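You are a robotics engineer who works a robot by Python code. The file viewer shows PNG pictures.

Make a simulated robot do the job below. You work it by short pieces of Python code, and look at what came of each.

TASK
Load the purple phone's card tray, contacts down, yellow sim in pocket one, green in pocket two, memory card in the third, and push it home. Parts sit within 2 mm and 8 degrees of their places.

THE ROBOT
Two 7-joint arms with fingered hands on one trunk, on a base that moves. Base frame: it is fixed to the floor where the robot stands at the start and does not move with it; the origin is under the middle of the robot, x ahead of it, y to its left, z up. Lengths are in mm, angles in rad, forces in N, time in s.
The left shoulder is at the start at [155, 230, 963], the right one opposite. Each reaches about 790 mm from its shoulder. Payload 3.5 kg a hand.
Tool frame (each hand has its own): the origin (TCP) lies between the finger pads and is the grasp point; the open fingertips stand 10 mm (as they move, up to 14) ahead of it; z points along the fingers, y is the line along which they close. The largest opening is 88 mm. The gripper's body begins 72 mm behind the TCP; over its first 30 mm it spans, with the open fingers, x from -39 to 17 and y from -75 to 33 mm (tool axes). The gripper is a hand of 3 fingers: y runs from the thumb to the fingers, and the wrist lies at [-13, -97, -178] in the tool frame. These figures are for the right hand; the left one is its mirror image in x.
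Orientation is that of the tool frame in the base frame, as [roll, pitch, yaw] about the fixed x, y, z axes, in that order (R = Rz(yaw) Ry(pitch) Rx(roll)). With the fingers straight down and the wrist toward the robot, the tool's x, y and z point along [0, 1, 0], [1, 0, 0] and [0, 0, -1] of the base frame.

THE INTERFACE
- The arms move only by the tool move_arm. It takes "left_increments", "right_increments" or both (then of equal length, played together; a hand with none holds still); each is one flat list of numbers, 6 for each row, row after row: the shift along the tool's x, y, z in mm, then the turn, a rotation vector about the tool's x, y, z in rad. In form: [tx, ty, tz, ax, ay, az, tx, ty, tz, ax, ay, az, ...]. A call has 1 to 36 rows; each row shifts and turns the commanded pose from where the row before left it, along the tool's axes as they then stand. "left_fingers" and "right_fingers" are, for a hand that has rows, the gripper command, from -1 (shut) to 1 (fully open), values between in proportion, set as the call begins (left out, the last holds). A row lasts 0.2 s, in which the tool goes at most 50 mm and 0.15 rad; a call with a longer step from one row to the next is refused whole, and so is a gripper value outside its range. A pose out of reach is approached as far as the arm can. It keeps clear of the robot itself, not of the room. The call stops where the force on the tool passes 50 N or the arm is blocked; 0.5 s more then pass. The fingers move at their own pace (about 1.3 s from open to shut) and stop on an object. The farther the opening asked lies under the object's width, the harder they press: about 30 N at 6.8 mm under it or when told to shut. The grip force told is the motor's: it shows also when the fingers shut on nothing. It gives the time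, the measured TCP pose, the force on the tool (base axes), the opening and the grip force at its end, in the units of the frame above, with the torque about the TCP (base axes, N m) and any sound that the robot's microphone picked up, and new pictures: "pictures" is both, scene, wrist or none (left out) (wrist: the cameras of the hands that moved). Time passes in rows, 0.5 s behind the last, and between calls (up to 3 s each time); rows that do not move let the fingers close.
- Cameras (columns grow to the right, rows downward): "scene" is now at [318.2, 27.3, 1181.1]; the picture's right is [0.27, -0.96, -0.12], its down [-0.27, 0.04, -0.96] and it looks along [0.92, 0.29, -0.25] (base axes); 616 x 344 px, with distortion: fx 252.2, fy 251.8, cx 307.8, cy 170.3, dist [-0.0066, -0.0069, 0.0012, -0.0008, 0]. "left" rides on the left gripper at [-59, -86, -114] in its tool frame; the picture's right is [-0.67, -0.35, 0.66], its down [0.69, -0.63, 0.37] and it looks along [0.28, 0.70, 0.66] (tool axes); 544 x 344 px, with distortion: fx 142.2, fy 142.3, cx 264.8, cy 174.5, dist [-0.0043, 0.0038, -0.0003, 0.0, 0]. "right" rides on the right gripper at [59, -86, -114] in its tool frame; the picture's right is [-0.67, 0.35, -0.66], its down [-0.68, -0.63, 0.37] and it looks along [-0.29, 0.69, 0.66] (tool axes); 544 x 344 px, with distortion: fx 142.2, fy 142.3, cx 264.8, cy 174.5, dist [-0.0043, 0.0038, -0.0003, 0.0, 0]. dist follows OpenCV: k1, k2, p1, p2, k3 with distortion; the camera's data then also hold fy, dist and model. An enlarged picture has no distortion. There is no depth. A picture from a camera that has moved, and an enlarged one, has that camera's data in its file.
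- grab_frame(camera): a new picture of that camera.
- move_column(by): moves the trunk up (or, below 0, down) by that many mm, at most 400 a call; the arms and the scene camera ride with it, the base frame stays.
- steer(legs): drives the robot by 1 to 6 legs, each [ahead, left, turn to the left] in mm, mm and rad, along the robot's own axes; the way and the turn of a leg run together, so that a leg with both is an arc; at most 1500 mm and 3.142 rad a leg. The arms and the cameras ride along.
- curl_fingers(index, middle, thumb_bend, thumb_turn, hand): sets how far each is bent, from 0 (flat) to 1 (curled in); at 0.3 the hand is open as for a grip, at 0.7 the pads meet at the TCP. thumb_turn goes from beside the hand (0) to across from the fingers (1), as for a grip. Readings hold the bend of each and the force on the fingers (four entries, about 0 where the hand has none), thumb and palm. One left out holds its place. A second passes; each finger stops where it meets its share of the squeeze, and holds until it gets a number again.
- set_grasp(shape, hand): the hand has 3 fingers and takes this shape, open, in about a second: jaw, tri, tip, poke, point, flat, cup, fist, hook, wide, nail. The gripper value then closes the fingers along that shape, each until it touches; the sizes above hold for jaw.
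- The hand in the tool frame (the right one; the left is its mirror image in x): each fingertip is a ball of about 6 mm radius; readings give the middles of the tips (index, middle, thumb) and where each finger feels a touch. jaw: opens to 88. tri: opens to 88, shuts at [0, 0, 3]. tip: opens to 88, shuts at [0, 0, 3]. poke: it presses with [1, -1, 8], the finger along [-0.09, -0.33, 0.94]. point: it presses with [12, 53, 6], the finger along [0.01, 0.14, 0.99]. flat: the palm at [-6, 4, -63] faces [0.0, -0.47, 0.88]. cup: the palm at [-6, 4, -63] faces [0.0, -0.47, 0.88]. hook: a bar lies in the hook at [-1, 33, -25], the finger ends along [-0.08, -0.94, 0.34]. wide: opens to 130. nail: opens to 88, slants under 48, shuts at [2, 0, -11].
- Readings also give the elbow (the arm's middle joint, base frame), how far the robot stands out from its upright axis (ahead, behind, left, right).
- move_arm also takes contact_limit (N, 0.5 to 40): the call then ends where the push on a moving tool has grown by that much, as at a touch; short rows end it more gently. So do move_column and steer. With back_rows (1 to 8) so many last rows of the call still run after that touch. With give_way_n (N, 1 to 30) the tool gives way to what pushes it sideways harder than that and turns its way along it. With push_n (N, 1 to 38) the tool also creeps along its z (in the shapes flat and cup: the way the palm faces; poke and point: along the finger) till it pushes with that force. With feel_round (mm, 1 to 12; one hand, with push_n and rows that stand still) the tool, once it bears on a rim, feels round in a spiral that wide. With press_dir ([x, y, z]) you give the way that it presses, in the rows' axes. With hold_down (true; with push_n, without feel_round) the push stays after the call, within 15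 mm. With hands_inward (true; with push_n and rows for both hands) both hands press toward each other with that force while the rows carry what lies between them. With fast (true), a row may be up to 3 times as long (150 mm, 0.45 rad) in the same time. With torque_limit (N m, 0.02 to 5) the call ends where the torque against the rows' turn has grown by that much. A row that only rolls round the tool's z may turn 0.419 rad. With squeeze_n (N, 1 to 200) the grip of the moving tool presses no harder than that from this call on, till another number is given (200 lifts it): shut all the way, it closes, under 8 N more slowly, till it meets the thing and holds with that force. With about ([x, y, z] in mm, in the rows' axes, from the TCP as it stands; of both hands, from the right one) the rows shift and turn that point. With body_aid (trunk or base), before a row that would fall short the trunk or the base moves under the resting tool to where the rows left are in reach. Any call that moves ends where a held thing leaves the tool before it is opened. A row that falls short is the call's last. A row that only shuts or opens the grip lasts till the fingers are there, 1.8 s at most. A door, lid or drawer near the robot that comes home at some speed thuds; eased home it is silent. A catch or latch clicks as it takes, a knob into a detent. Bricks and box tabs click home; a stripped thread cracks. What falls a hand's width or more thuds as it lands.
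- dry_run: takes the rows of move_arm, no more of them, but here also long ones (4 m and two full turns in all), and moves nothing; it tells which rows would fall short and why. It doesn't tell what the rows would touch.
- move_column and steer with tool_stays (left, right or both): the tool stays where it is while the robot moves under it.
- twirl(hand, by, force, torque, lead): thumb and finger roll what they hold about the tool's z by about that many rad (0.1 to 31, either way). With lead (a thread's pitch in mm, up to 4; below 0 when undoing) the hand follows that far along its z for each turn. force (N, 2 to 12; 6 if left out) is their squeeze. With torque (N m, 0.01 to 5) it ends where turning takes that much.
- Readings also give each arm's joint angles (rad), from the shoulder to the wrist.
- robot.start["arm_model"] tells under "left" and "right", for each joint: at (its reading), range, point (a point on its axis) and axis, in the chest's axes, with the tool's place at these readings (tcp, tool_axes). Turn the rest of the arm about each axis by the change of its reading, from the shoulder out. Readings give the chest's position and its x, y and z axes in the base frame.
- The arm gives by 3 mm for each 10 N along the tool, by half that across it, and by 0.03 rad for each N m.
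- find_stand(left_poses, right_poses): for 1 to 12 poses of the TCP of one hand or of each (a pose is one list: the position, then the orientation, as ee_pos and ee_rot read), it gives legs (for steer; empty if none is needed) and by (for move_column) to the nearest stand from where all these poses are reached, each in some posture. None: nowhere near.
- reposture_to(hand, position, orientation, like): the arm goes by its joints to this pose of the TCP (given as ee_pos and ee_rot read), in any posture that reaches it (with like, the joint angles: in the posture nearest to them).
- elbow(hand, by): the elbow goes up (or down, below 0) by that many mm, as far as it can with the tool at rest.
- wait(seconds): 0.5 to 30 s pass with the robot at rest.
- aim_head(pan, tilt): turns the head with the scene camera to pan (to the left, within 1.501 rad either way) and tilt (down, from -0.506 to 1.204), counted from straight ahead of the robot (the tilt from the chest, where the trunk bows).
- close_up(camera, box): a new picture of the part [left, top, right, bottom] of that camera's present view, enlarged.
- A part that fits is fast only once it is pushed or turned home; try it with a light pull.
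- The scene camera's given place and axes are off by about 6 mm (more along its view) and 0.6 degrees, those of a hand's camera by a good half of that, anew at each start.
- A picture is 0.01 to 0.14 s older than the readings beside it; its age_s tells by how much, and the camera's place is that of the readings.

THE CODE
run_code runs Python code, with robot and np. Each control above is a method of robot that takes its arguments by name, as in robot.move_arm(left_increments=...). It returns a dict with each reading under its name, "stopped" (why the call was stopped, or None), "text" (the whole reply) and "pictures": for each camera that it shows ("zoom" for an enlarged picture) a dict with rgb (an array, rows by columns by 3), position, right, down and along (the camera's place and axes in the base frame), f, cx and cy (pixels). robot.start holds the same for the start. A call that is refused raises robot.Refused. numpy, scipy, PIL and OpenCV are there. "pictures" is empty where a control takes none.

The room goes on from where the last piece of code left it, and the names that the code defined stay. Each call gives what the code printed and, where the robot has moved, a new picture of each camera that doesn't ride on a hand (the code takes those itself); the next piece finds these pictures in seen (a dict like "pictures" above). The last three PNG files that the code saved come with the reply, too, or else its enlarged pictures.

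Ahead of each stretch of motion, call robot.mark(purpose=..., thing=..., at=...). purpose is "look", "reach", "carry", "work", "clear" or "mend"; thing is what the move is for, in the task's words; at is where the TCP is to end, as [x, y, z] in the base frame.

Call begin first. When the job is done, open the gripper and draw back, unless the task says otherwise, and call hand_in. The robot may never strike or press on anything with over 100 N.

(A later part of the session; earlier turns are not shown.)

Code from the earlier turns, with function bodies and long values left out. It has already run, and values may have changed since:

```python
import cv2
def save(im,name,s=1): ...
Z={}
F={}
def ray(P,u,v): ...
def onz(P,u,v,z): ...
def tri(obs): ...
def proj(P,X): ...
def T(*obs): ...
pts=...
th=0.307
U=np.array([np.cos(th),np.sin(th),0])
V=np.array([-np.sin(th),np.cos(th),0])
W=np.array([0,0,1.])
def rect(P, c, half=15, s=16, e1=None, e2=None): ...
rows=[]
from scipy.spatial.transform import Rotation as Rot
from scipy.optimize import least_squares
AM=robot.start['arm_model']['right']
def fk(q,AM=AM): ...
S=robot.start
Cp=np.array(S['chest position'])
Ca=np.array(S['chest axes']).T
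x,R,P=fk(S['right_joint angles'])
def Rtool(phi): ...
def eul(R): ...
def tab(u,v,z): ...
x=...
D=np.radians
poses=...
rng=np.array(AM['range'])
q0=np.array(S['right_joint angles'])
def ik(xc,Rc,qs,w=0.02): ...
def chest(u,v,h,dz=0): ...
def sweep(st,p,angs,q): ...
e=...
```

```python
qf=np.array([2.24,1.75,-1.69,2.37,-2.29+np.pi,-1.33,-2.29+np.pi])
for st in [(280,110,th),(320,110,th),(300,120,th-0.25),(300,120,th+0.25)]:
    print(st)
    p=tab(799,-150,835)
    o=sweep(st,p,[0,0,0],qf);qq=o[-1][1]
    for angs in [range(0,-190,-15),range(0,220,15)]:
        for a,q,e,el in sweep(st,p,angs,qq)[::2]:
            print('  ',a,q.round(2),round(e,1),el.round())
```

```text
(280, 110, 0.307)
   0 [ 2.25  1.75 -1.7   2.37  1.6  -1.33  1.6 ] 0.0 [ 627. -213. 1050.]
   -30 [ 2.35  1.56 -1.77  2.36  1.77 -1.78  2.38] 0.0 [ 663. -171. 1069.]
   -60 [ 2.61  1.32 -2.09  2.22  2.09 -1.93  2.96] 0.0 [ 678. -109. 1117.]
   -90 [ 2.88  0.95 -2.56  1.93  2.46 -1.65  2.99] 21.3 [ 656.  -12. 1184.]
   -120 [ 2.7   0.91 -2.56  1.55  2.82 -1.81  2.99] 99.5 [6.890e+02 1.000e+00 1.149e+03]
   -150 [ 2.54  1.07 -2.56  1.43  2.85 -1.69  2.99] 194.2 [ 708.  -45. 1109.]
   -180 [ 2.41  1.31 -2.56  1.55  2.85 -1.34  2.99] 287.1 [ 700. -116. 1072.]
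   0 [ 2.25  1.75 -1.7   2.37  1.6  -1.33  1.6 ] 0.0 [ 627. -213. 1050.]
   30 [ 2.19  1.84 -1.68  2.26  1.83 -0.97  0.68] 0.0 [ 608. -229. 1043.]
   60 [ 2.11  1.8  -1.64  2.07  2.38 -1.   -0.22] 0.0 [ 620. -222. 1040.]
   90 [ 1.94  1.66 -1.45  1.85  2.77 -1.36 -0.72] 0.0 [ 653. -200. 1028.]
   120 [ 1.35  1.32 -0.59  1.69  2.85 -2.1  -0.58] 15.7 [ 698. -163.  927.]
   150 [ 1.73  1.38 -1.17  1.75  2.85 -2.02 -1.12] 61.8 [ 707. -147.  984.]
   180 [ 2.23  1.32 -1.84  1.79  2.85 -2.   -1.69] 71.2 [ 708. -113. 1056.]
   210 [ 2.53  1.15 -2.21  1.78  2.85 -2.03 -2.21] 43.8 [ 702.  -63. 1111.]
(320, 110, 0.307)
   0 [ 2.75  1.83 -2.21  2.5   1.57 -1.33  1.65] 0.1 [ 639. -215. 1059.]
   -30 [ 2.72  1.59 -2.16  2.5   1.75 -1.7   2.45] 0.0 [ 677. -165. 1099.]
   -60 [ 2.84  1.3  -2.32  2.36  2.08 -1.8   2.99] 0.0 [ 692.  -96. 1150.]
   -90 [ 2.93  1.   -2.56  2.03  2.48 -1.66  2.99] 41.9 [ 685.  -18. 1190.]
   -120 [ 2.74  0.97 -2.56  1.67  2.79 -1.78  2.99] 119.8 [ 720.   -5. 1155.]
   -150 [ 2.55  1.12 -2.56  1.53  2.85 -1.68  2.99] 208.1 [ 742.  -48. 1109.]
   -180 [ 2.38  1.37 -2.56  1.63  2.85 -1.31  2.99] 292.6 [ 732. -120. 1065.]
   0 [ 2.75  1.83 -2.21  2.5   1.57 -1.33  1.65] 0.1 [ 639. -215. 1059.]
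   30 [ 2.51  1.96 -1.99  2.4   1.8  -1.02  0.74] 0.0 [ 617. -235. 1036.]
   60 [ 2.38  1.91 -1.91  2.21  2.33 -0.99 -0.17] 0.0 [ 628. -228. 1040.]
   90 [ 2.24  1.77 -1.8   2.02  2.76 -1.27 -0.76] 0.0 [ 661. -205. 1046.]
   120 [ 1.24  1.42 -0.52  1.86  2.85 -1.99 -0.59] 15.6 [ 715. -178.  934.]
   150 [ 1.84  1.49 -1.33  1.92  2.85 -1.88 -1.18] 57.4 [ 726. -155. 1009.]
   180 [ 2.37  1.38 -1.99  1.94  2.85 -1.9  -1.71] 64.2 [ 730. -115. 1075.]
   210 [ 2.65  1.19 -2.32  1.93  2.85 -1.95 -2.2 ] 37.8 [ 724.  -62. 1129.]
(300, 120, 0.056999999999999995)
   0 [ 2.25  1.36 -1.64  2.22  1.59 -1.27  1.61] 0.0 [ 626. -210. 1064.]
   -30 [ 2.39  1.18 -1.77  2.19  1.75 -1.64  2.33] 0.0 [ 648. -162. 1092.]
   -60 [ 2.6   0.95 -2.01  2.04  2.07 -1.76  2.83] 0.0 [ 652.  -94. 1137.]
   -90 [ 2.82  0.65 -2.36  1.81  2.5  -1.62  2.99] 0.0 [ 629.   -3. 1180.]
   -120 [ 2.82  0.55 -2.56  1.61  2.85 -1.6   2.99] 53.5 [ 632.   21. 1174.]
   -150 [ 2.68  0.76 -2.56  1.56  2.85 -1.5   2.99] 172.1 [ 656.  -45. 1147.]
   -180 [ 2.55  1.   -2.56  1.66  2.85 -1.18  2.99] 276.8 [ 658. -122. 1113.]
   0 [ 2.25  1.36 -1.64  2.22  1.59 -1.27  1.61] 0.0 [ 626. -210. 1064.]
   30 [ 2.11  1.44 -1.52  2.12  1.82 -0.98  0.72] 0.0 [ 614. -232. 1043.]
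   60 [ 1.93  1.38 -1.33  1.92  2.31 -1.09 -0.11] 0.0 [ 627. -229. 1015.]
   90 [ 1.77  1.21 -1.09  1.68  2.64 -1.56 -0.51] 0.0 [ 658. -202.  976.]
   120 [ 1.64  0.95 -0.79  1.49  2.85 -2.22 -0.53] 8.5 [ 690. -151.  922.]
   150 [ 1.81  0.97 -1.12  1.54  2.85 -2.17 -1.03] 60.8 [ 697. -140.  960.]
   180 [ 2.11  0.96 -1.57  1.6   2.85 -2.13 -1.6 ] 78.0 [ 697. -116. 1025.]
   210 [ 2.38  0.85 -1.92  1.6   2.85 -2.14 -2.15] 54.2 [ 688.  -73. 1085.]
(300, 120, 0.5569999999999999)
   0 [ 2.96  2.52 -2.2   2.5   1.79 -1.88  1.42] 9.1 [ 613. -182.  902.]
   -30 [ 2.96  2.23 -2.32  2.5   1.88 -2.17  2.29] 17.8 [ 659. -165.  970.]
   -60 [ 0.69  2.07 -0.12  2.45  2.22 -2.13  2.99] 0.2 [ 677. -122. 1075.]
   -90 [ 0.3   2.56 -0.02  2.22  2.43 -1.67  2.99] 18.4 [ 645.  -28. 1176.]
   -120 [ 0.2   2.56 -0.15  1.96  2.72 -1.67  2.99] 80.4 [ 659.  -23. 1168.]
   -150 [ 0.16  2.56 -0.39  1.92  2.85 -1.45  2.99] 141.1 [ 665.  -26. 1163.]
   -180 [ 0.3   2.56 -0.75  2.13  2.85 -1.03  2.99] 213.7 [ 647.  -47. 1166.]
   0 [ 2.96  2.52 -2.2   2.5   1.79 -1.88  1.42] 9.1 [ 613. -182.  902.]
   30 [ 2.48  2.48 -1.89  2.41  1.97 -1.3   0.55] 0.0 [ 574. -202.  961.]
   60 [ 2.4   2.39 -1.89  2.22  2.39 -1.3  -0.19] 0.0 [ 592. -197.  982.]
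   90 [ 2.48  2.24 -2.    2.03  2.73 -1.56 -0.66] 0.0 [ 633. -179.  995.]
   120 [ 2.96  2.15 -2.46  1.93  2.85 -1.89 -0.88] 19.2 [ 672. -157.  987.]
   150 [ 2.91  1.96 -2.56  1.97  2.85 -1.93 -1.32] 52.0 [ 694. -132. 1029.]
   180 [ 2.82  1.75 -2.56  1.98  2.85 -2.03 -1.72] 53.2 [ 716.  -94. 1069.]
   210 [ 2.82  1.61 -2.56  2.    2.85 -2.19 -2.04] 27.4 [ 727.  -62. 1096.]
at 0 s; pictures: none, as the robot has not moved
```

```python
def floor(P,z=0):
    xs=np.arange(1200,-400,-2.5);ys=np.arange(900,-600,-2.5)
    X=np.stack([xs[:,None]+0*ys[None],0*xs[:,None]+ys[None],0*xs[:,None]+0*ys[None]+z],-1)
    uv=proj(P,X).astype(np.float32);dep=(X-P['position'])@P['along'];uv[dep<=0]=-99
    im=cv2.remap(P['rgb'],uv[...,0],uv[...,1],cv2.INTER_CUBIC)
    for x in range(-400,1200,200): cv2.line(im,(0,int((1200-x)/2.5)),(600,int((1200-x)/2.5)),(255,0,0),1);cv2.putText(im,str(x),(2,int((1200-x)/2.5)-2),0,.4,(255,255,0))
    for y in range(-600,900,200): cv2.line(im,(int((900-y)/2.5),0),(int((900-y)/2.5),640),(255,0,0),1);cv2.putText(im,str(y),(int((900-y)/2.5),12),0,.4,(255,255,0))
    return im
save(np.hstack([floor(F['left'],60),floor(F['right'],60)]),'floor.png')
for st in [(375,190,0),(340,170,0.1),(320,140,0.2),(300,120,th)]:
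    cp,ca=chest(*st);print(st,tab(st[0],st[1],0).round(), 'cam',(cp+ca@Ca.T@(S['pictures']['scene']['position']-Cp))@np.stack([U,V,W],1))
    for nm,p,angs,qs in [('yel',tab(834,-103,828),[0,10,22,30],q0),('mem',tab(799,-128,828),[0,-30,-60,-90,-106],q0),('tray',tab(790,-209,835),[0,-30,-60,-93],q0),('trayF',tab(775,-209,835),[0,30,60,87],qf),('slot',tab(885,-126,860),[0,30,60,90],qf)]:
        a,q,e,el=sweep(st,p,[0,0]+angs,qs)[-1];print('  ',nm,a,q.round(2),round(e,1),el.round())
```

```text
(375, 190, 0) [300. 294.   0.] cam [ 686.56661892  119.8724925  1181.09317778]
   yel 30 [ 2.25  1.48 -1.72  2.2  -1.79  0.87 -2.94] 0.1 [ 624. -167. 1060.]
   mem -106 [ 2.43  0.99 -1.83  2.   -2.17  2.3  -1.07] 0.0 [ 702.  -42. 1100.]
   tray -93 [ 2.45  1.27 -1.89  2.13 -2.37  2.22 -1.38] 0.0 [ 657. -116. 1096.]
   trayF 87 [ 1.7   1.61 -1.16  1.83  2.85 -1.61 -0.78] 0.0 [ 592. -203. 1006.]
   slot 90 [ 1.78  1.11 -1.    1.47  2.73 -1.8  -0.5 ] 0.0 [ 703. -113.  972.]
(340, 170, 0.1) [273. 265.   0.] cam [ 657.01115226  131.32759802 1181.09317778]
   yel 30 [ 2.22  1.53 -1.7   2.18 -1.82  0.9  -2.91] 0.0 [ 631. -173. 1055.]
   mem -106 [ 2.42  1.03 -1.86  1.96 -2.17  2.32 -1.08] 0.0 [ 703.  -44. 1098.]
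   tray -93 [ 2.44  1.32 -1.91  2.1  -2.38  2.26 -1.39] 0.0 [ 663. -120. 1093.]
   trayF 87 [ 1.72  1.68 -1.22  1.82  2.85 -1.55 -0.8 ] 0.1 [ 596. -210. 1014.]
   slot 90 [ 1.77  1.18 -1.01  1.44  2.73 -1.78 -0.51] 0.0 [ 704. -117.  975.]
(320, 140, 0.2) [263. 230.   0.] cam [ 639.28821496  133.16910539 1181.09317778]
   yel 30 [ 2.21  1.59 -1.69  2.22 -1.89  0.94 -2.83] 0.0 [ 650. -183. 1052.]
   mem -106 [ 2.42  1.08 -1.88  1.97 -2.16  2.34 -1.04] 0.0 [ 718.  -48. 1096.]
   tray -93 [ 2.44  1.37 -1.92  2.12 -2.39  2.31 -1.36] 0.0 [ 680. -128. 1090.]
   trayF 87 [ 2.05  1.79 -1.62  1.89  2.85 -1.44 -0.85] 0.1 [ 604. -220. 1037.]
   slot 90 [ 1.77  1.28 -1.06  1.5   2.73 -1.69 -0.52] 0.0 [ 714. -131.  985.]
(300, 120, 0.307) [250. 205.   0.] cam [ 618.19170458  147.30685756 1181.09317778]
   yel 30 [ 2.21  1.7  -1.7   2.24 -1.93  0.96 -2.81] 0.0 [ 657. -187. 1049.]
   mem -106 [ 2.42  1.17 -1.91  1.98 -2.17  2.36 -1.03] 0.0 [ 726.  -51. 1094.]
   tray -93 [ 2.44  1.47 -1.94  2.15 -2.44  2.38 -1.38] 0.0 [ 689. -133. 1083.]
   trayF 87 [ 2.32  1.9  -1.92  1.92  2.83 -1.42 -0.84] 0.0 [ 608. -224. 1038.]
   slot 90 [ 1.78  1.42 -1.13  1.53  2.75 -1.62 -0.56] 0.0 [ 717. -137.  998.]
at 0 s; pictures: floor.png
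```

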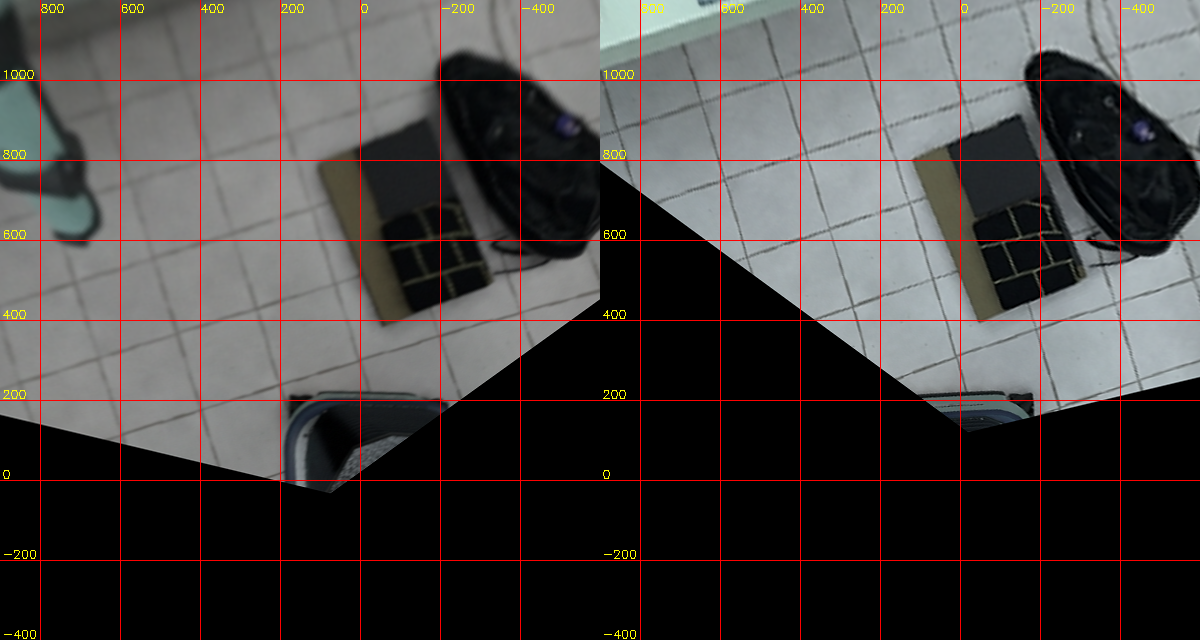

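```python
robot.mark(purpose='reach',thing='yellow sim',at=[826,154,900])
r=robot.steer(legs=[[100,190,0.0],[180,50,0.1]])
print(r['text'])
r=robot.aim_head(pan=-0.72,tilt=0.42)
print(r['text'])
print({k:v for k,v in r['pictures']['scene'].items() if k!='rgb'})
```

```text
t: 3.5
left_ee_pos: [654.9, 526.1, 1073.0]
left_ee_rot: [-3.14, 0.002, 1.667]
left_wrist_force: [-0.8, -0.1, 0.6]
left_wrist_torque: [0.01, -0.01, 0.0]
left_width: 87.5
left_grip_force: 0.1
left_shape: jaw
left_bend: [0.3, 0.3, 0.3, 0.97]
left_finger forces: [0.1, 0.1, 0.1, 0.0, 0.1, 0.0]
left_fingertips: [[-5.1, 49.0, 2.0], [8.6, 49.5, 2.7], [0.6, -50.3, 1.2]]
left_joint angles: [2.45, 1.658, -0.862, 2.169, 2.871, -2.438, 2.096]
left_elbow: [486.5, 756.2, 1090.2]
right_ee_pos: [850.0, 151.1, 1110.3]
right_ee_rot: [-3.14, -0.002, 1.665]
right_wrist_force: [-0.4, -0.2, 0.6]
right_wrist_torque: [-0.03, -0.04, -0.01]
right_width: 87.5
right_grip_force: 0.1
right_shape: jaw
right_bend: [0.3, 0.3, 0.3, 0.97]
right_finger forces: [0.0, 0.1, 0.0, 0.0, 0.1, 0.0]
right_fingertips: [[4.4, 49.7, 1.2], [-8.5, 50.3, 3.2], [-0.1, -49.8, 1.1]]
right_joint angles: [2.721, 1.218, -1.454, 1.599, -2.089, 2.019, -2.848]
right_elbow: [636.4, -101.7, 1156.5]
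trunk travel left (down, up): [-54.0, 401.0]
robot x, y, heading: [276.1, 250.8, 0.087]
stands out: [625.0, 253.0, 552.0, 450.0]
chest position: [373.6, 262.4, 952.9]
chest axes: [[0.9075, 0.0858, -0.4112], [-0.0943, 0.9955, -0.0003], [0.4094, 0.039, 0.9115]]
head pan, tilt: [0.298, -0.154]
t: 5.2
left_ee_pos: [654.6, 526.4, 1073.0]
left_ee_rot: [-3.14, 0.002, 1.667]
left_wrist_force: [0.5, -0.4, 1.0]
left_wrist_torque: [-0.04, 0.03, -0.02]
left_width: 87.5
left_grip_force: 0.1
left_shape: jaw
left_bend: [0.3, 0.3, 0.3, 0.97]
left_finger forces: [0.0, 0.0, 0.0, 0.1, 0.1, 0.0]
left_fingertips: [[-5.1, 49.0, 2.0], [8.6, 49.5, 2.7], [0.6, -50.3, 1.2]]
left_joint angles: [2.449, 1.656, -0.862, 2.169, 2.869, -2.438, 2.096]
left_elbow: [487.5, 756.3, 1094.8]
right_ee_pos: [850.7, 150.8, 1109.1]
right_ee_rot: [-3.138, -0.002, 1.665]
right_wrist_force: [0.1, 0.8, -0.7]
right_wrist_torque: [-0.02, -0.01, 0.02]
right_width: 87.5
right_grip_force: 0.1
right_shape: jaw
right_bend: [0.3, 0.3, 0.3, 0.97]
right_finger forces: [0.0, 0.0, 0.0, 0.0, 0.0, 0.1]
right_fingertips: [[4.4, 49.7, 1.2], [-8.5, 50.3, 3.2], [-0.1, -49.8, 1.1]]
right_joint angles: [2.719, 1.218, -1.454, 1.597, -2.089, 2.018, -2.848]
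right_elbow: [635.7, -100.7, 1159.4]
trunk travel left (down, up): [-54.0, 401.0]
robot x, y, heading: [276.0, 250.7, 0.087]
stands out: [626.0, 253.0, 552.0, 450.0]
chest position: [373.9, 262.4, 952.8]
chest axes: [[0.9073, 0.0857, -0.4117], [-0.0943, 0.9955, -0.0004], [0.4098, 0.0392, 0.9113]]
head pan, tilt: [-0.723, 0.422]
{'position': array([ 564.1,  214.6, 1135.8]), 'right': array([-0.5289, -0.8038,  0.2724]), 'down': array([-0.6781,  0.2072, -0.7052]), 'along': array([ 0.5104, -0.5576, -0.6547]), 'f': 252.2, 'cx': 307.8, 'cy': 170.3, 'fy': 251.8, 'dist': array([-0.0066, -0.0069,  0.0012, -0.0008,  0.    ]), 'model': 'radial', 'age_s': 0.02}
at 5 s; pictures: scene
```

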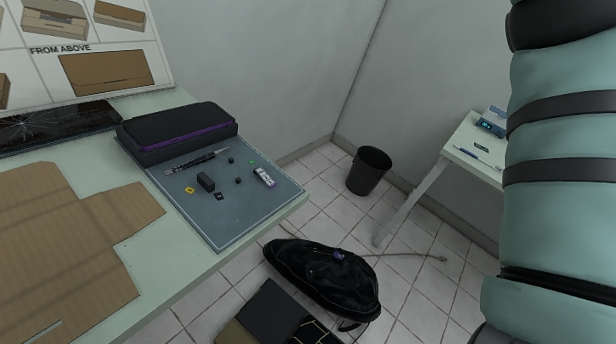

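```python
LOG=[]
def brief(r,side='right'):
    keys=['ee_pos','ee_rot','wrist_force','wrist_torque','width','grip_force','finger forces','fingertips','joint angles','elbow']
    print('t',r['t'],'stopped',r['stopped'])
    print('; '.join(f"{k} {r[side+'_'+k]}" for k in keys))
    extra=[l for l in r['text'].split('\n') if not l.startswith(('left_','right_','t:','trunk travel','robot x','stands out','chest','head pan'))]
    if extra: print(extra)
def upd(r,show=True):
    global CUR
    CUR=r;LOG.append({k:v for k,v in r.items() if k!='pictures'})
    if show: brief(r)
    return r
def pose(r=None):
    r=CUR if r is None else r
    return np.array(r['right_ee_pos'],float),Rot.from_euler('xyz',r['right_ee_rot']).as_matrix()
def zoom(name,cam,box,s=2,sv=True):
    r=robot.close_up(camera=cam,box=[float(b) for b in box]);P=dict(r['pictures']['zoom']);P['cam']=cam;P['tcp']=pose();Z[name]=P
    if sv: save(P['rgb'],f'{name}.png',s)
    return P
r=upd(robot.set_grasp(shape='nail',hand='right'))
g=robot.grab_frame(camera='right');print(g.keys());save(g['pictures']['right']['rgb'],'fr.png',2)
zoom('s1a','scene',[178,145,280,205]);zoom('s1b','scene',[135,110,245,175]);
```

```text
t 6.0 stopped None
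ee_pos [850.7, 150.8, 1109.1]; ee_rot [-3.138, -0.002, 1.665]; wrist_force [-0.1, 0.1, 0.6]; wrist_torque [-0.01, 0.0, 0.01]; width 86.0; grip_force 0.1; finger forces [0.0, 0.1, 0.1, 0.0, 0.0, 0.1]; fingertips [[0.4, 48.3, 2.1], [-7.9, -3.4, -36.5], [-0.1, -49.8, 1.1]]; joint angles [2.719, 1.218, -1.454, 1.599, -2.089, 2.018, -2.848]; elbow [635.7, -100.7, 1159.4]
dict_keys(['stopped', 'text', 'taken', 'pictures'])
at 6 s; pictures: scene, fr.png, s1a.png, s1b.png
```

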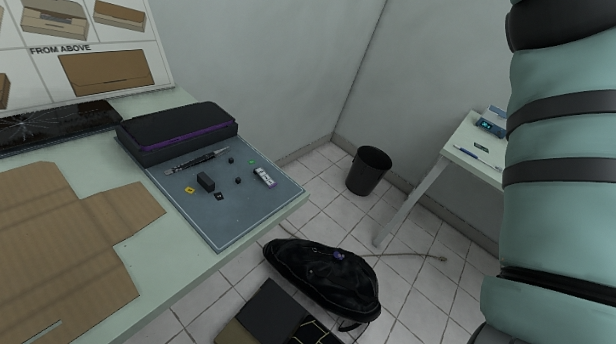

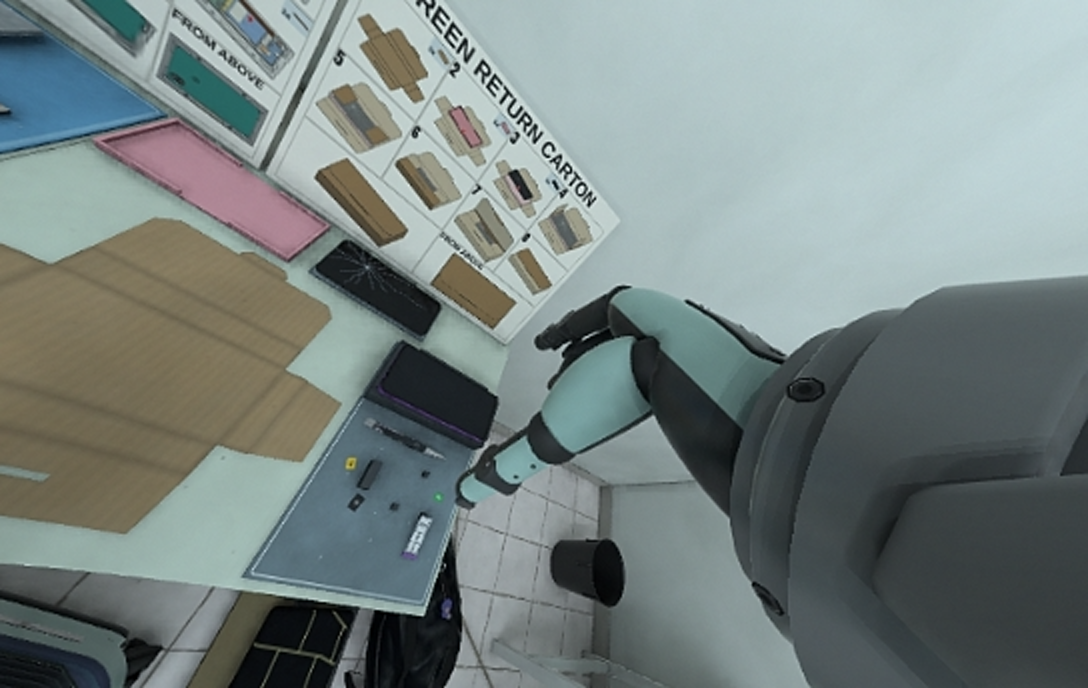

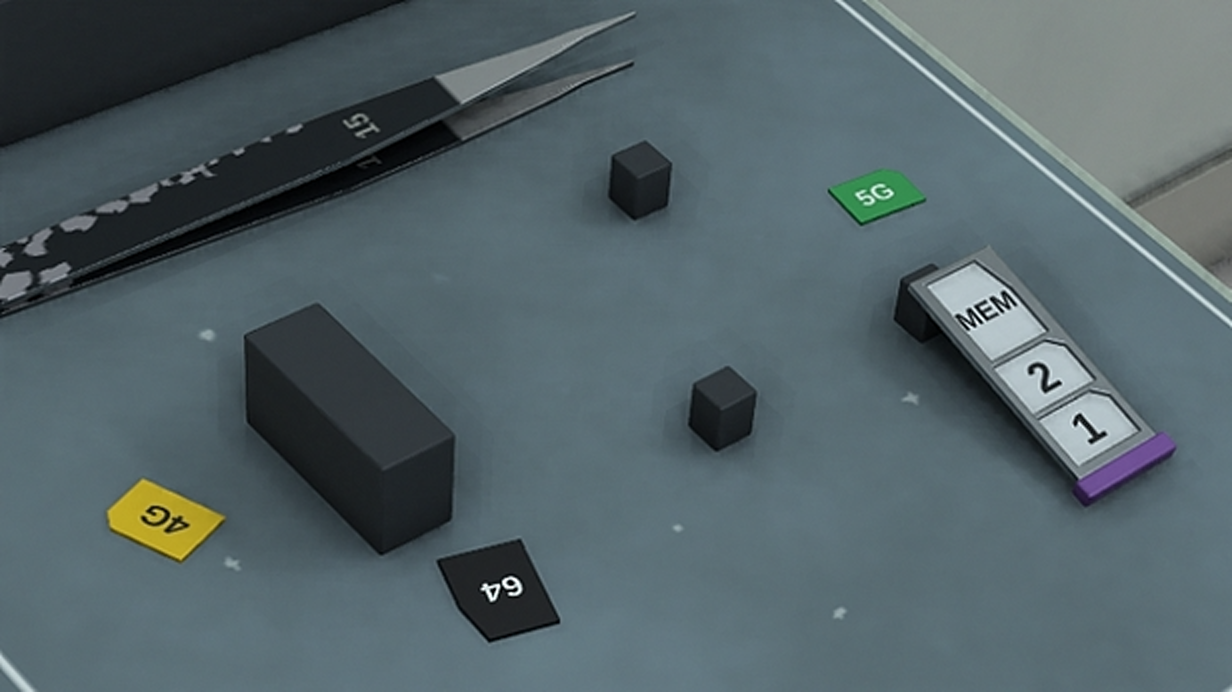

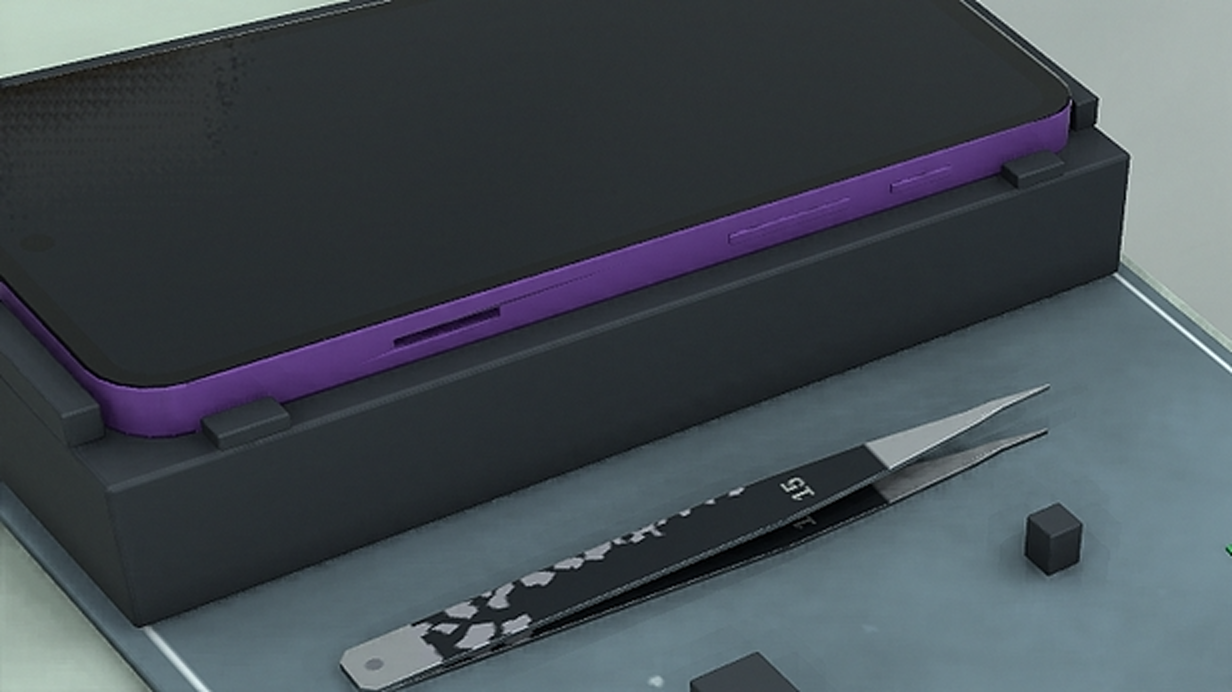

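```python
zoom('h1a','right',[150,205,250,290]);zoom('h1t','right',[210,215,270,265]);zoom('h1i','right',[255,145,315,195]);
```

```text
at 6 s; pictures: h1a.png, h1t.png, h1i.png
```

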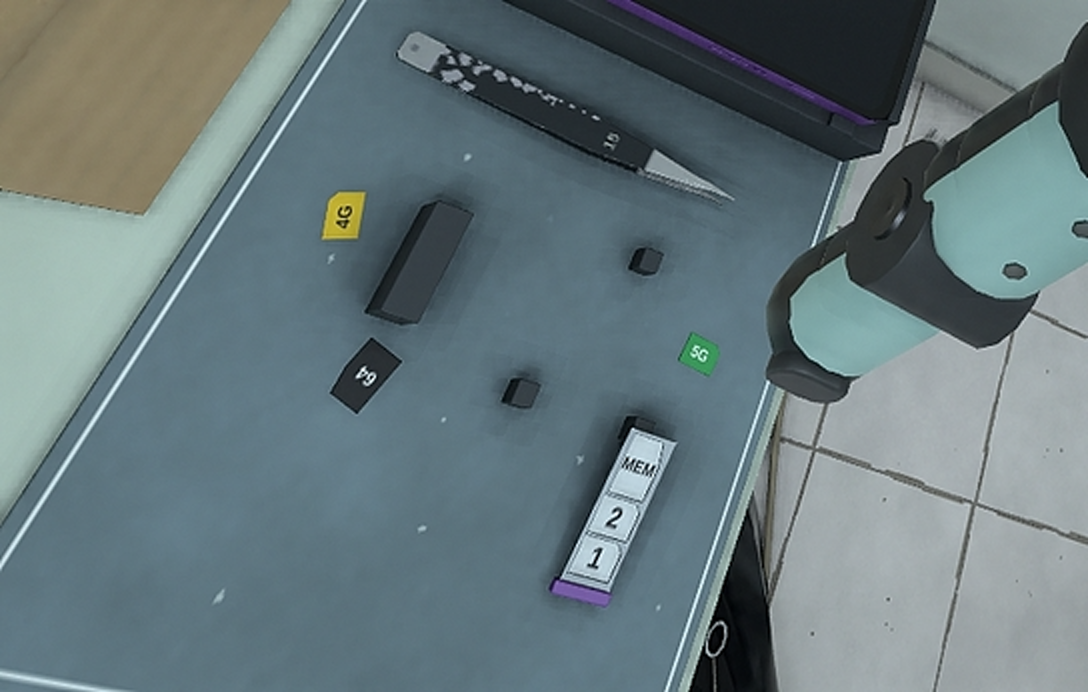

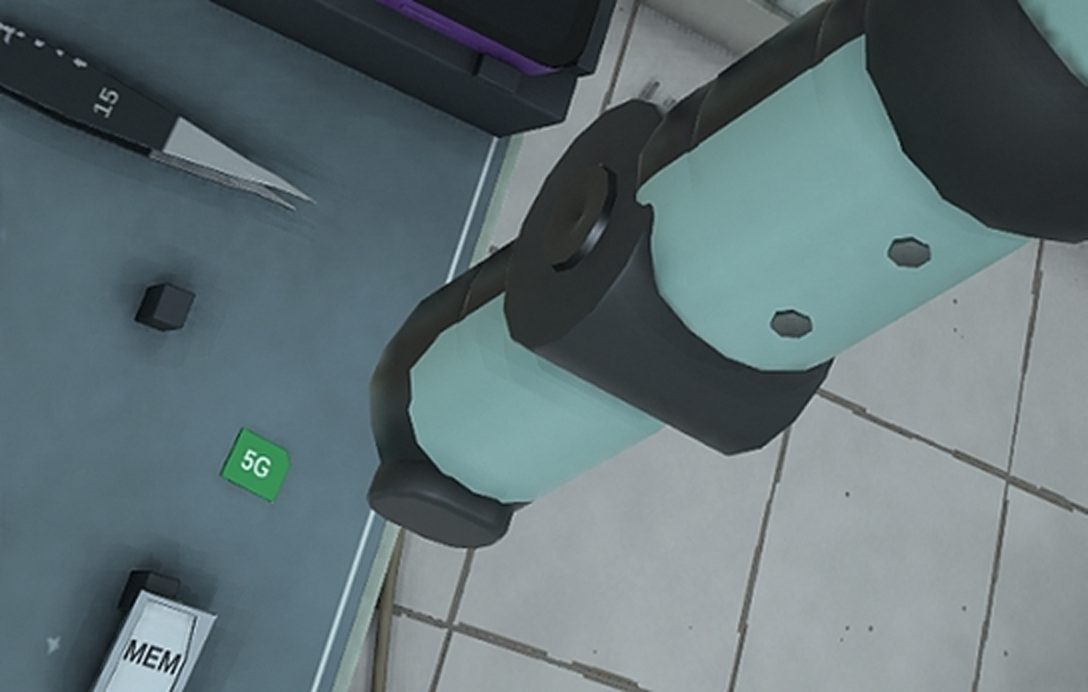

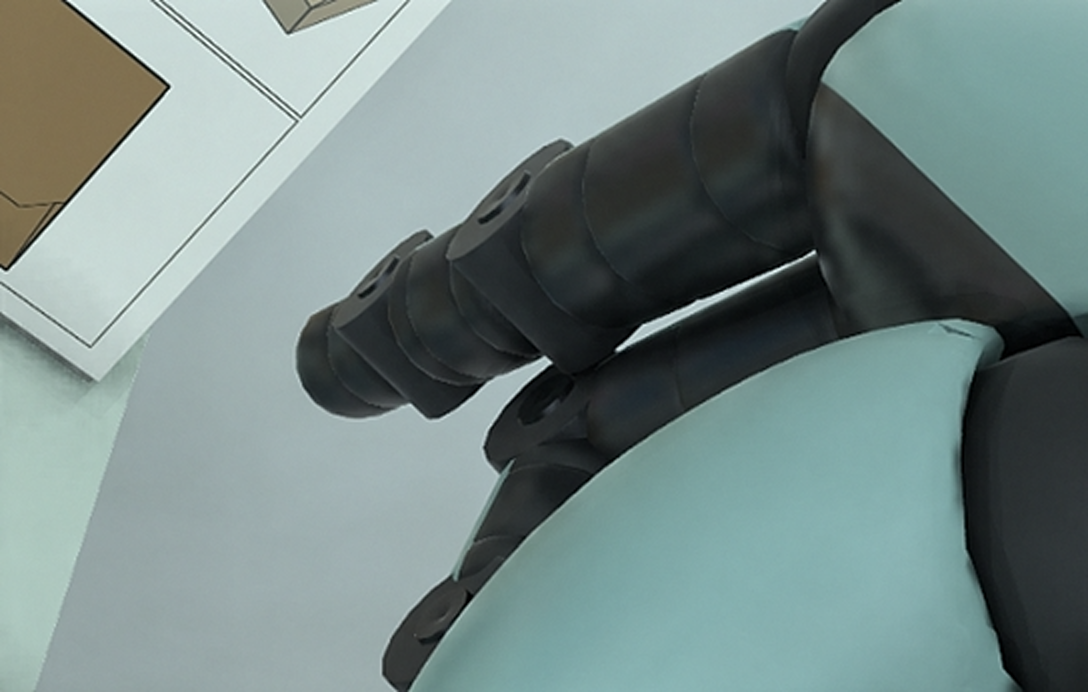

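```python
for n in ['a','b']: Z[n]['cam']='scene';Z[n]['grp']='S0'
Z['r0']['cam']='right';Z['r0']['grp']='R0';Z['l0']['cam']='left';Z['l0']['grp']='L0'
for n in ['s1a','s1b']: Z[n]['grp']='S1'
for n in ['h1a','h1t','h1i']: Z[n]['grp']='R1'
def half(u,v): return (u+.5)/2-.5,(v+.5)/2-.5
def speck(P,u,v,r=6):
    g=P['rgb'].astype(float).mean(2)
    for it in range(2):
        i0,j0=int(round(v)),int(round(u))
        if i0-r<0 or j0-r<0 or i0+r+1>g.shape[0] or j0+r+1>g.shape[1]: return None
        w=g[i0-r:i0+r+1,j0-r:j0+r+1];w=w-np.median(w)
        if w.max()<12: return None
        w=np.clip(w-0.3*w.max(),0,None)
        yy,xx=np.mgrid[-r:r+1,-r:r+1]
        u,v=j0+(w*xx).sum()/w.sum(),i0+(w*yy).sum()/w.sum()
    return u,v
OBS=[]  # (pic, point, u, v, sigma)
def addspecks(n,d,r=6):
    for k,(u,v) in d.items():
        s=speck(Z[n],*half(u,v),r=r)
        if s: OBS.append((n,'sp'+k,s[0],s[1],0.25))
def addpts(n,d,sg=0.6):
    for k,(u,v) in d.items(): OBS.append((n,k,*half(u,v),sg))
addspecks('s1a',dict(A=(207,335),B=(232,564),C=(677,528),D=(839,612),E=(910,398)))
addspecks('h1a',dict(A=(467,157),B=(331,258),C=(443,420),D=(422,528),E=(580,460),F=(219,597),G=(658,607)))
addspecks('a',dict(B=(240,465),C=(547,528),D=(627,616),E=(796,496),G=(1102,575)),5)
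addspecks('r0',dict(B=(420,277),C=(509,393),D=(499,437),E=(608,457),F=(363,404),G=(670,553)),3)
addspecks('l0',dict(B=(462,469),C=(581,366),D=(641,353),E=(644,265),F=(626,455),G=(767,167)),4)
addspecks('h1t',dict(E=(54,645)),8)
addpts('s1a',dict(bFL=(245,335),bFR=(318,303),bNR=(455,435),bNL=(385,468),tipU=(635,13),tipL=(633,63),gNL=(862,222),gNR=(926,198),gFL=(828,190),m1=(437,559),m2=(521,539),m3=(560,621),m4=(490,639),y1=(142,479),y2=(225,517),y3=(182,559),trFR=(989,246),trFL=(908,280)))
addpts('h1a',dict(bFL=(440,200),bFR=(473,211),bNR=(416,323),bNL=(382,319),tipU=(733,200),gNL=(680,359),gNR=(711,376),gFL=(695,332),m1=(372,338),m2=(402,361),m3=(357,413),m4=(331,393),y1=(365,192),y2=(358,238),y3=(322,239),trFR=(677,441),trFL=(633,428),hole=(414,48),crR=(843,161)))
addpts('a',dict(bFL=(300,309),bFR=(358,302),bNR=(386,396),bNL=(324,402),tipU=(735,186),tipL=(740,233),gNL=(843,370),gNR=(916,367),gFL=(836,343),m1=(366,498),m2=(430,501),m3=(421,557),m4=(363,554),y1=(221,404),y2=(255,436),y3=(212,453),hole=(149,282),crR=(894,131),crL=(35,233)))
addpts('s1b',dict(tipU=(1049,385),tipL=(1047,431),hole=(373,664),crR=(1120,271),crL=(140,628),slTL=(394,341),slTR=(499,308)))
addpts('b',dict(tipU=(845,511),tipL=(850,560),hole=(233,611),crR=(1011,454),crL=(115,562),slTL=(316,373),slTR=(399,364)))
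addpts('h1t',dict(tipU=(316,203),tipL=(296,210),gNL=(220,476),gNR=(272,502),gFL=(244,428),trFR=(217,615),trFL=(143,590),crR=(500,137)))
addpts('r0',dict(crL=(449,138),crR=(800,397),bFL=(492,253),bFR=(517,270),bNR=(479,304),bNL=(454,287)),0.8)
addpts('l0',dict(crL=(298,501),crR=(518,146)),1.0)
CAL={c:np.zeros(6) for c in ['scene','right','left']};GRP={};PT={}
def corr(P,cal=None,g=None):
    cal=CAL[P['cam']] if cal is None else cal
    g=GRP.get(P.get('grp'),np.zeros(6)) if g is None else g
    A=np.stack([P['right'],P['down'],P['along']],1);uu,_,vv=np.linalg.svd(A);A=uu@vv
    pos=P['position']+A@cal[:3]+g[:3]
    A=Rot.from_rotvec(g[3:]).as_matrix()@A@Rot.from_rotvec(cal[3:]).as_matrix()
    Q=dict(P);Q.update(position=pos,right=A[:,0],down=A[:,1],along=A[:,2]);return Q
ZM=[828.]
def plane_of(k):
    if k.startswith(('sp','cr')): return 0.
    return None
def BA(verbose=True,gs=None):
    global CAL,GRP,PT
    names=sorted({o[1] for o in OBS});grps=sorted({Z[o[0]]['grp'] for o in OBS});cams=['scene','right','left']
    names=[k for k in names if len({Z[o[0]]['grp'] for o in OBS if o[1]==k})>=2 or plane_of(k) is not None]
    for k in names:
        if k not in PT:
            oo=[(corr(Z[o[0]]),o[2],o[3]) for o in OBS if o[1]==k]
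            PT[k]=tri(oo)[0] if plane_of(k) is None else onz(*oo[0],ZM[0])
    byp={}
    for o in OBS:
        if o[1] in names: byp.setdefault(o[0],[]).append(o)
    byp={n:(np.array([names.index(o[1]) for o in L]),np.array([o[2:4] for o in L]),np.array([o[4] for o in L])) for n,L in byp.items()}
    pl=[(i,plane_of(k)) for i,k in enumerate(names) if plane_of(k) is not None]
    x0=np.r_[np.concatenate([CAL[c] for c in cams]),np.concatenate([GRP.get(g,np.zeros(6)) for g in grps]),np.concatenate([PT[k] for k in names]),ZM[0]]
    def un(x):
        return dict(zip(cams,x[:18].reshape(3,6))),dict(zip(grps,x[18:18+6*len(grps)].reshape(-1,6))),x[18+6*len(grps):-1].reshape(-1,3),x[-1]
    def f(x,det=False):
        c,g,p,zm=un(x);res=[];dd={}
        for n,(idx,uv,sg) in byp.items():
            e=proj(corr(Z[n],c[Z[n]['cam']],g[Z[n]['grp']]),p[idx])-uv;dd[n]=e
            e=e/sg[:,None];m=np.linalg.norm(e,axis=1,keepdims=True)
            res.append((e/np.sqrt(np.sqrt(1+(m/2.5)**2))).ravel())
        if det: return dd
        res.append(c['scene']/np.array([4,4,6,.008,.008,.008]))
        for k in ['right','left']: res.append(c[k]/np.array([2.5,2.5,3.5,.005,.005,.005]))
        for k in grps: res.append(g[k]/np.array([.5,.5,.5,.002,.002,.002]))
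        res.append(np.array([(p[i,2]-zm-dz)/0.05 for i,dz in pl]))
        return np.concatenate(res)
    s=least_squares(f,x0,x_scale='jac')
    c,g,p,zm=un(s.x);CAL={k:v.copy() for k,v in c.items()};GRP.update({k:v.copy() for k,v in g.items()});PT.update(dict(zip(names,p.copy())));ZM[0]=zm
    if verbose:
        cov=np.linalg.inv(s.jac.T@s.jac);sd=np.sqrt(np.diag(cov))
        print('cost',round(2*s.cost,1),'n',len(s.fun)-len(s.x),'zm',round(zm,2),'+-',round(sd[-1],2))
        for i,k in enumerate(cams): print(k,CAL[k][:3].round(2),(CAL[k][3:]*1000).round(1),'sd',sd[6*i:6*i+3].round(2),(1000*sd[6*i+3:6*i+6]).round(1))
        for k in grps[-12:]: print(k,GRP[k][:3].round(2),(GRP[k][3:]*1000).round(1))
        print({n:round(float(np.sqrt((e**2).mean())),2) for n,e in f(s.x,True).items()})
np.set_printoptions(suppress=True,linewidth=160)
BA()
TB=np.stack([U,V,W],1)
for k,v in PT.items(): print(k,v.round(1),(v@TB).round(1))
```

```text
cost 95.1 n 150 zm 822.12 +- 1.72
scene [-2.9   1.74 -0.4 ] [ 12.6 -10.   -0.1] sd [1.39 1.75 1.13] [1.9 2.8 1.9]
right [1.03 1.42 0.94] [-7.9  1.4 -0.3] sd [1.86 1.14 1.25] [2.4 2.7 2.1]
left [-2.23  0.01  1.33] [-1.4 -3.3  3.5] sd [1.64 1.79 1.75] [3.  2.9 2.6]
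L0 [0.05 0.07 0.04] [ 0.8 -0.1 -0. ]
R0 [ 0.08 -0.07 -0.06] [-0.7  0.2  0.4]
R1 [-0.08 -0.01  0.05] [-0.   0.5 -1.2]
S0 [-0.03 -0.01  0.06] [-0.   0.4 -0.4]
S1 [-0.01  0.02 -0.09] [-0.  -1.   1.2]
{'s1a': 0.29, 'h1a': 0.64, 'a': 0.32, 'r0': 0.5, 'l0': 0.53, 'h1t': 0.32, 's1b': 0.37, 'b': 0.24}
bFL [848.9 144.3 838.3] [ 852.8 -119.   838.3]
bFR [852.  134.3 838.4] [ 852.8 -129.5  838.4]
bNL [819.6 135.4 839.5] [ 822.2 -118.6  839.5]
bNR [823.2 125.5 838.8] [ 822.6 -129.1  838.8]
crL [896.1 206.7 822.1] [916.7 -73.7 822.1]
crR [947.6  41.  822.1] [ 915.7 -247.3  822.1]
gFL [870.8  51.8 822.5] [ 845.7 -213.8  822.5]
gNL [861.8  50.4 823.1] [ 836.8 -212.4  823.1]
gNR [864.5  38.2 822.7] [ 835.6 -224.8  822.7]
hole [878.5 180.1 823.8] [891.9 -93.8 823.8]
m1 [816.8 129.4 822.7] [ 817.8 -123.5  822.7]
m2 [816.9 118.4 822.8] [ 814.5 -134.   822.8]
m3 [802.1 118.3 822.4] [ 800.3 -129.7  822.4]
m4 [801.8 127.6 822.7] [ 802.9 -120.7  822.7]
slTL [913.5 167.6 854.1] [ 921.4 -116.3  854.1]
slTR [918.6 152.3 853.8] [ 921.7 -132.4  853.8]
spA [866.  144.9 822.1] [ 869.3 -123.6  822.1]
spB [824.9 152.9 822.1] [ 832.5 -103.5  822.1]
spC [812.7  98.4 822.1] [ 804.4 -151.8  822.1]
spD [791.5  83.7 822.1] [ 779.8 -159.4  822.1]
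spE [825.6  58.1 822.1] [ 804.6 -194.2  822.1]
spF [758.4 114.2 822.1] [ 757.4 -120.4  822.1]
spG [810.   10.7 822.1] [ 775.4 -234.6  822.1]
tipL [906.7  69.8 822.4] [ 885.4 -207.5  822.4]
tipU [906.7  70.2 832.6] [ 885.5 -207.1  832.6]
trFL [837.9  54.4 834. ] [ 815.2 -201.4  834. ]
trFR [842.6  39.1 832.5] [ 815.  -217.3  832.5]
y1 [842.  159.3 822.5] [ 850.8 -102.6  822.5]
y2 [832.5 151.6 822.6] [ 839.4 -107.1  822.6]
y3 [827.  158.3 822.6] [836.2 -99.  822.6]
at 6 s; pictures: none, as the robot has not moved
```

```python
from scipy.spatial.transform import Slerp
CMD=list(pose())
def rows_to(way,n=None,vmax=40,wmax=0.13,start=None,smooth=True):
    """way: list of (p,R); returns flat rows along the polyline with eased ends"""
    p0,R0=CMD if start is None else start
    ps=[np.array(p0)]+[np.array(w[0],float) for w in way];Rs=[R0]+[w[1] for w in way]
    L=[max(np.linalg.norm(ps[i+1]-ps[i])/vmax,Rot.from_matrix(Rs[i].T@Rs[i+1]).magnitude()/wmax,1e-6) for i in range(len(way))]
    s=np.r_[0,np.cumsum(L)]
    if n is None: n=int(np.ceil(s[-1]))+(2 if smooth and s[-1]>1 else 0)
    wv=np.ones(n)
    if smooth and n>=4: wv[0]=wv[-1]=.3;wv[1]=wv[-2]=.7
    elif smooth and n==3: wv[0]=wv[-1]=.6
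    t=np.clip(np.cumsum(wv)/wv.sum()*s[-1],0,s[-1])
    sl=Slerp(s,Rot.from_matrix(np.array(Rs)));out=[];p,R=ps[0],R0
    for ti in t:
        pn=np.array([np.interp(ti,s,np.array(ps)[:,k]) for k in range(3)]);Rn=sl(ti).as_matrix()
        out+=list(R.T@(pn-p))+list(Rot.from_matrix(R.T@Rn).as_rotvec());p,R=pn,Rn
    return [float(a) for a in out]
def apply_rows(rows,start=None):
    p,R=CMD if start is None else start
    for r in np.reshape(rows,(-1,6)): p=p+R@r[:3];R=R@Rot.from_rotvec(r[3:]).as_matrix()
    return [p,R]
def run(rows,**kw):
    global CMD
    r=robot.move_arm(right_increments=rows,**kw);upd(r)
    CMD=apply_rows(rows);p,R=pose()
    print('meas-cmd (tab)',((p-CMD[0])@TB).round(2),'rot mrad',(Rot.from_matrix(R@CMD[1].T).as_rotvec()@TB*1000).round(1),'TCP tab',(p@TB).round(2))
    return r
def RT(deg): return Rtool(th+D(deg))
def gv(w): return float(w/44-1)
def box_at(cam,X,w=None):
    P=robot.grab_frame(camera=cam)['pictures'][cam];P=dict(P);P['cam']=cam
    u,v=proj(corr(P),X);H,Wd=P['rgb'].shape[:2]
    w=Wd/6 if w is None else w;h=w*H/Wd
    u=np.clip(u,w/2,Wd-w/2);v=np.clip(v,h/2,H-h/2)
    return [u-w/2,v-h/2,u+w/2,v+h/2]
def look(name,cam,X,grp,w=None,sv=True):
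    P=zoom(name,cam,box_at(cam,X,w),sv=sv);P['grp']=grp;return P
yel=(PT['y1']+PT['y3'])/2
tgt=np.r_[yel[:2],ZM[0]+110]
rows=rows_to([(tgt,RT(15))])
print(robot.dry_run(right_increments=rows_to([(tgt,RT(15)),(np.r_[yel[:2],ZM[0]],RT(21.5))]))['text'])
robot.mark(purpose='reach',thing='yellow sim',at=[float(a) for a in yel])
run(rows,right_fingers=gv(22))
p,R=pose()
look('h2t','right',p+R@np.array([0,0,-5.]),'R2');look('h2a','right',tab(825,-125,822),'R2');look('h2b','right',tab(810,-200,822),'R2');
```

```text
every row is in reach
right fingertips at the last pose, as now bent (base frame): [[871.0, 188.0, 823.0], [836.0, 150.0, 862.0], [795.0, 126.0, 824.0]]
t 8.6 stopped None
ee_pos [833.9, 159.1, 935.1]; ee_rot [3.14, 0.003, 2.137]; wrist_force [0.1, 0.0, -0.5]; wrist_torque [-0.01, -0.01, -0.01]; width 22.1; grip_force 0.1; finger forces [0.1, 0.0, 0.1, 0.0, 0.1, 0.0]; fingertips [[1.6, 16.5, -9.9], [-7.5, -2.9, -38.5], [2.1, -17.7, -11.6]]; joint angles [2.229, 1.44, -1.297, 2.094, -1.948, 1.426, -2.779]; elbow [651.6, -166.2, 1071.9]
["right joints allow a turn about the tool's z of: [6.283, -0.175]"]
meas-cmd (tab) [-0.51  0.46  2.98] rot mrad [-2.5 -2.3 -2.6] TCP tab [ 842.99 -100.34  935.1 ]
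at 9 s; pictures: scene, h2t.png, h2a.png, h2b.png
```

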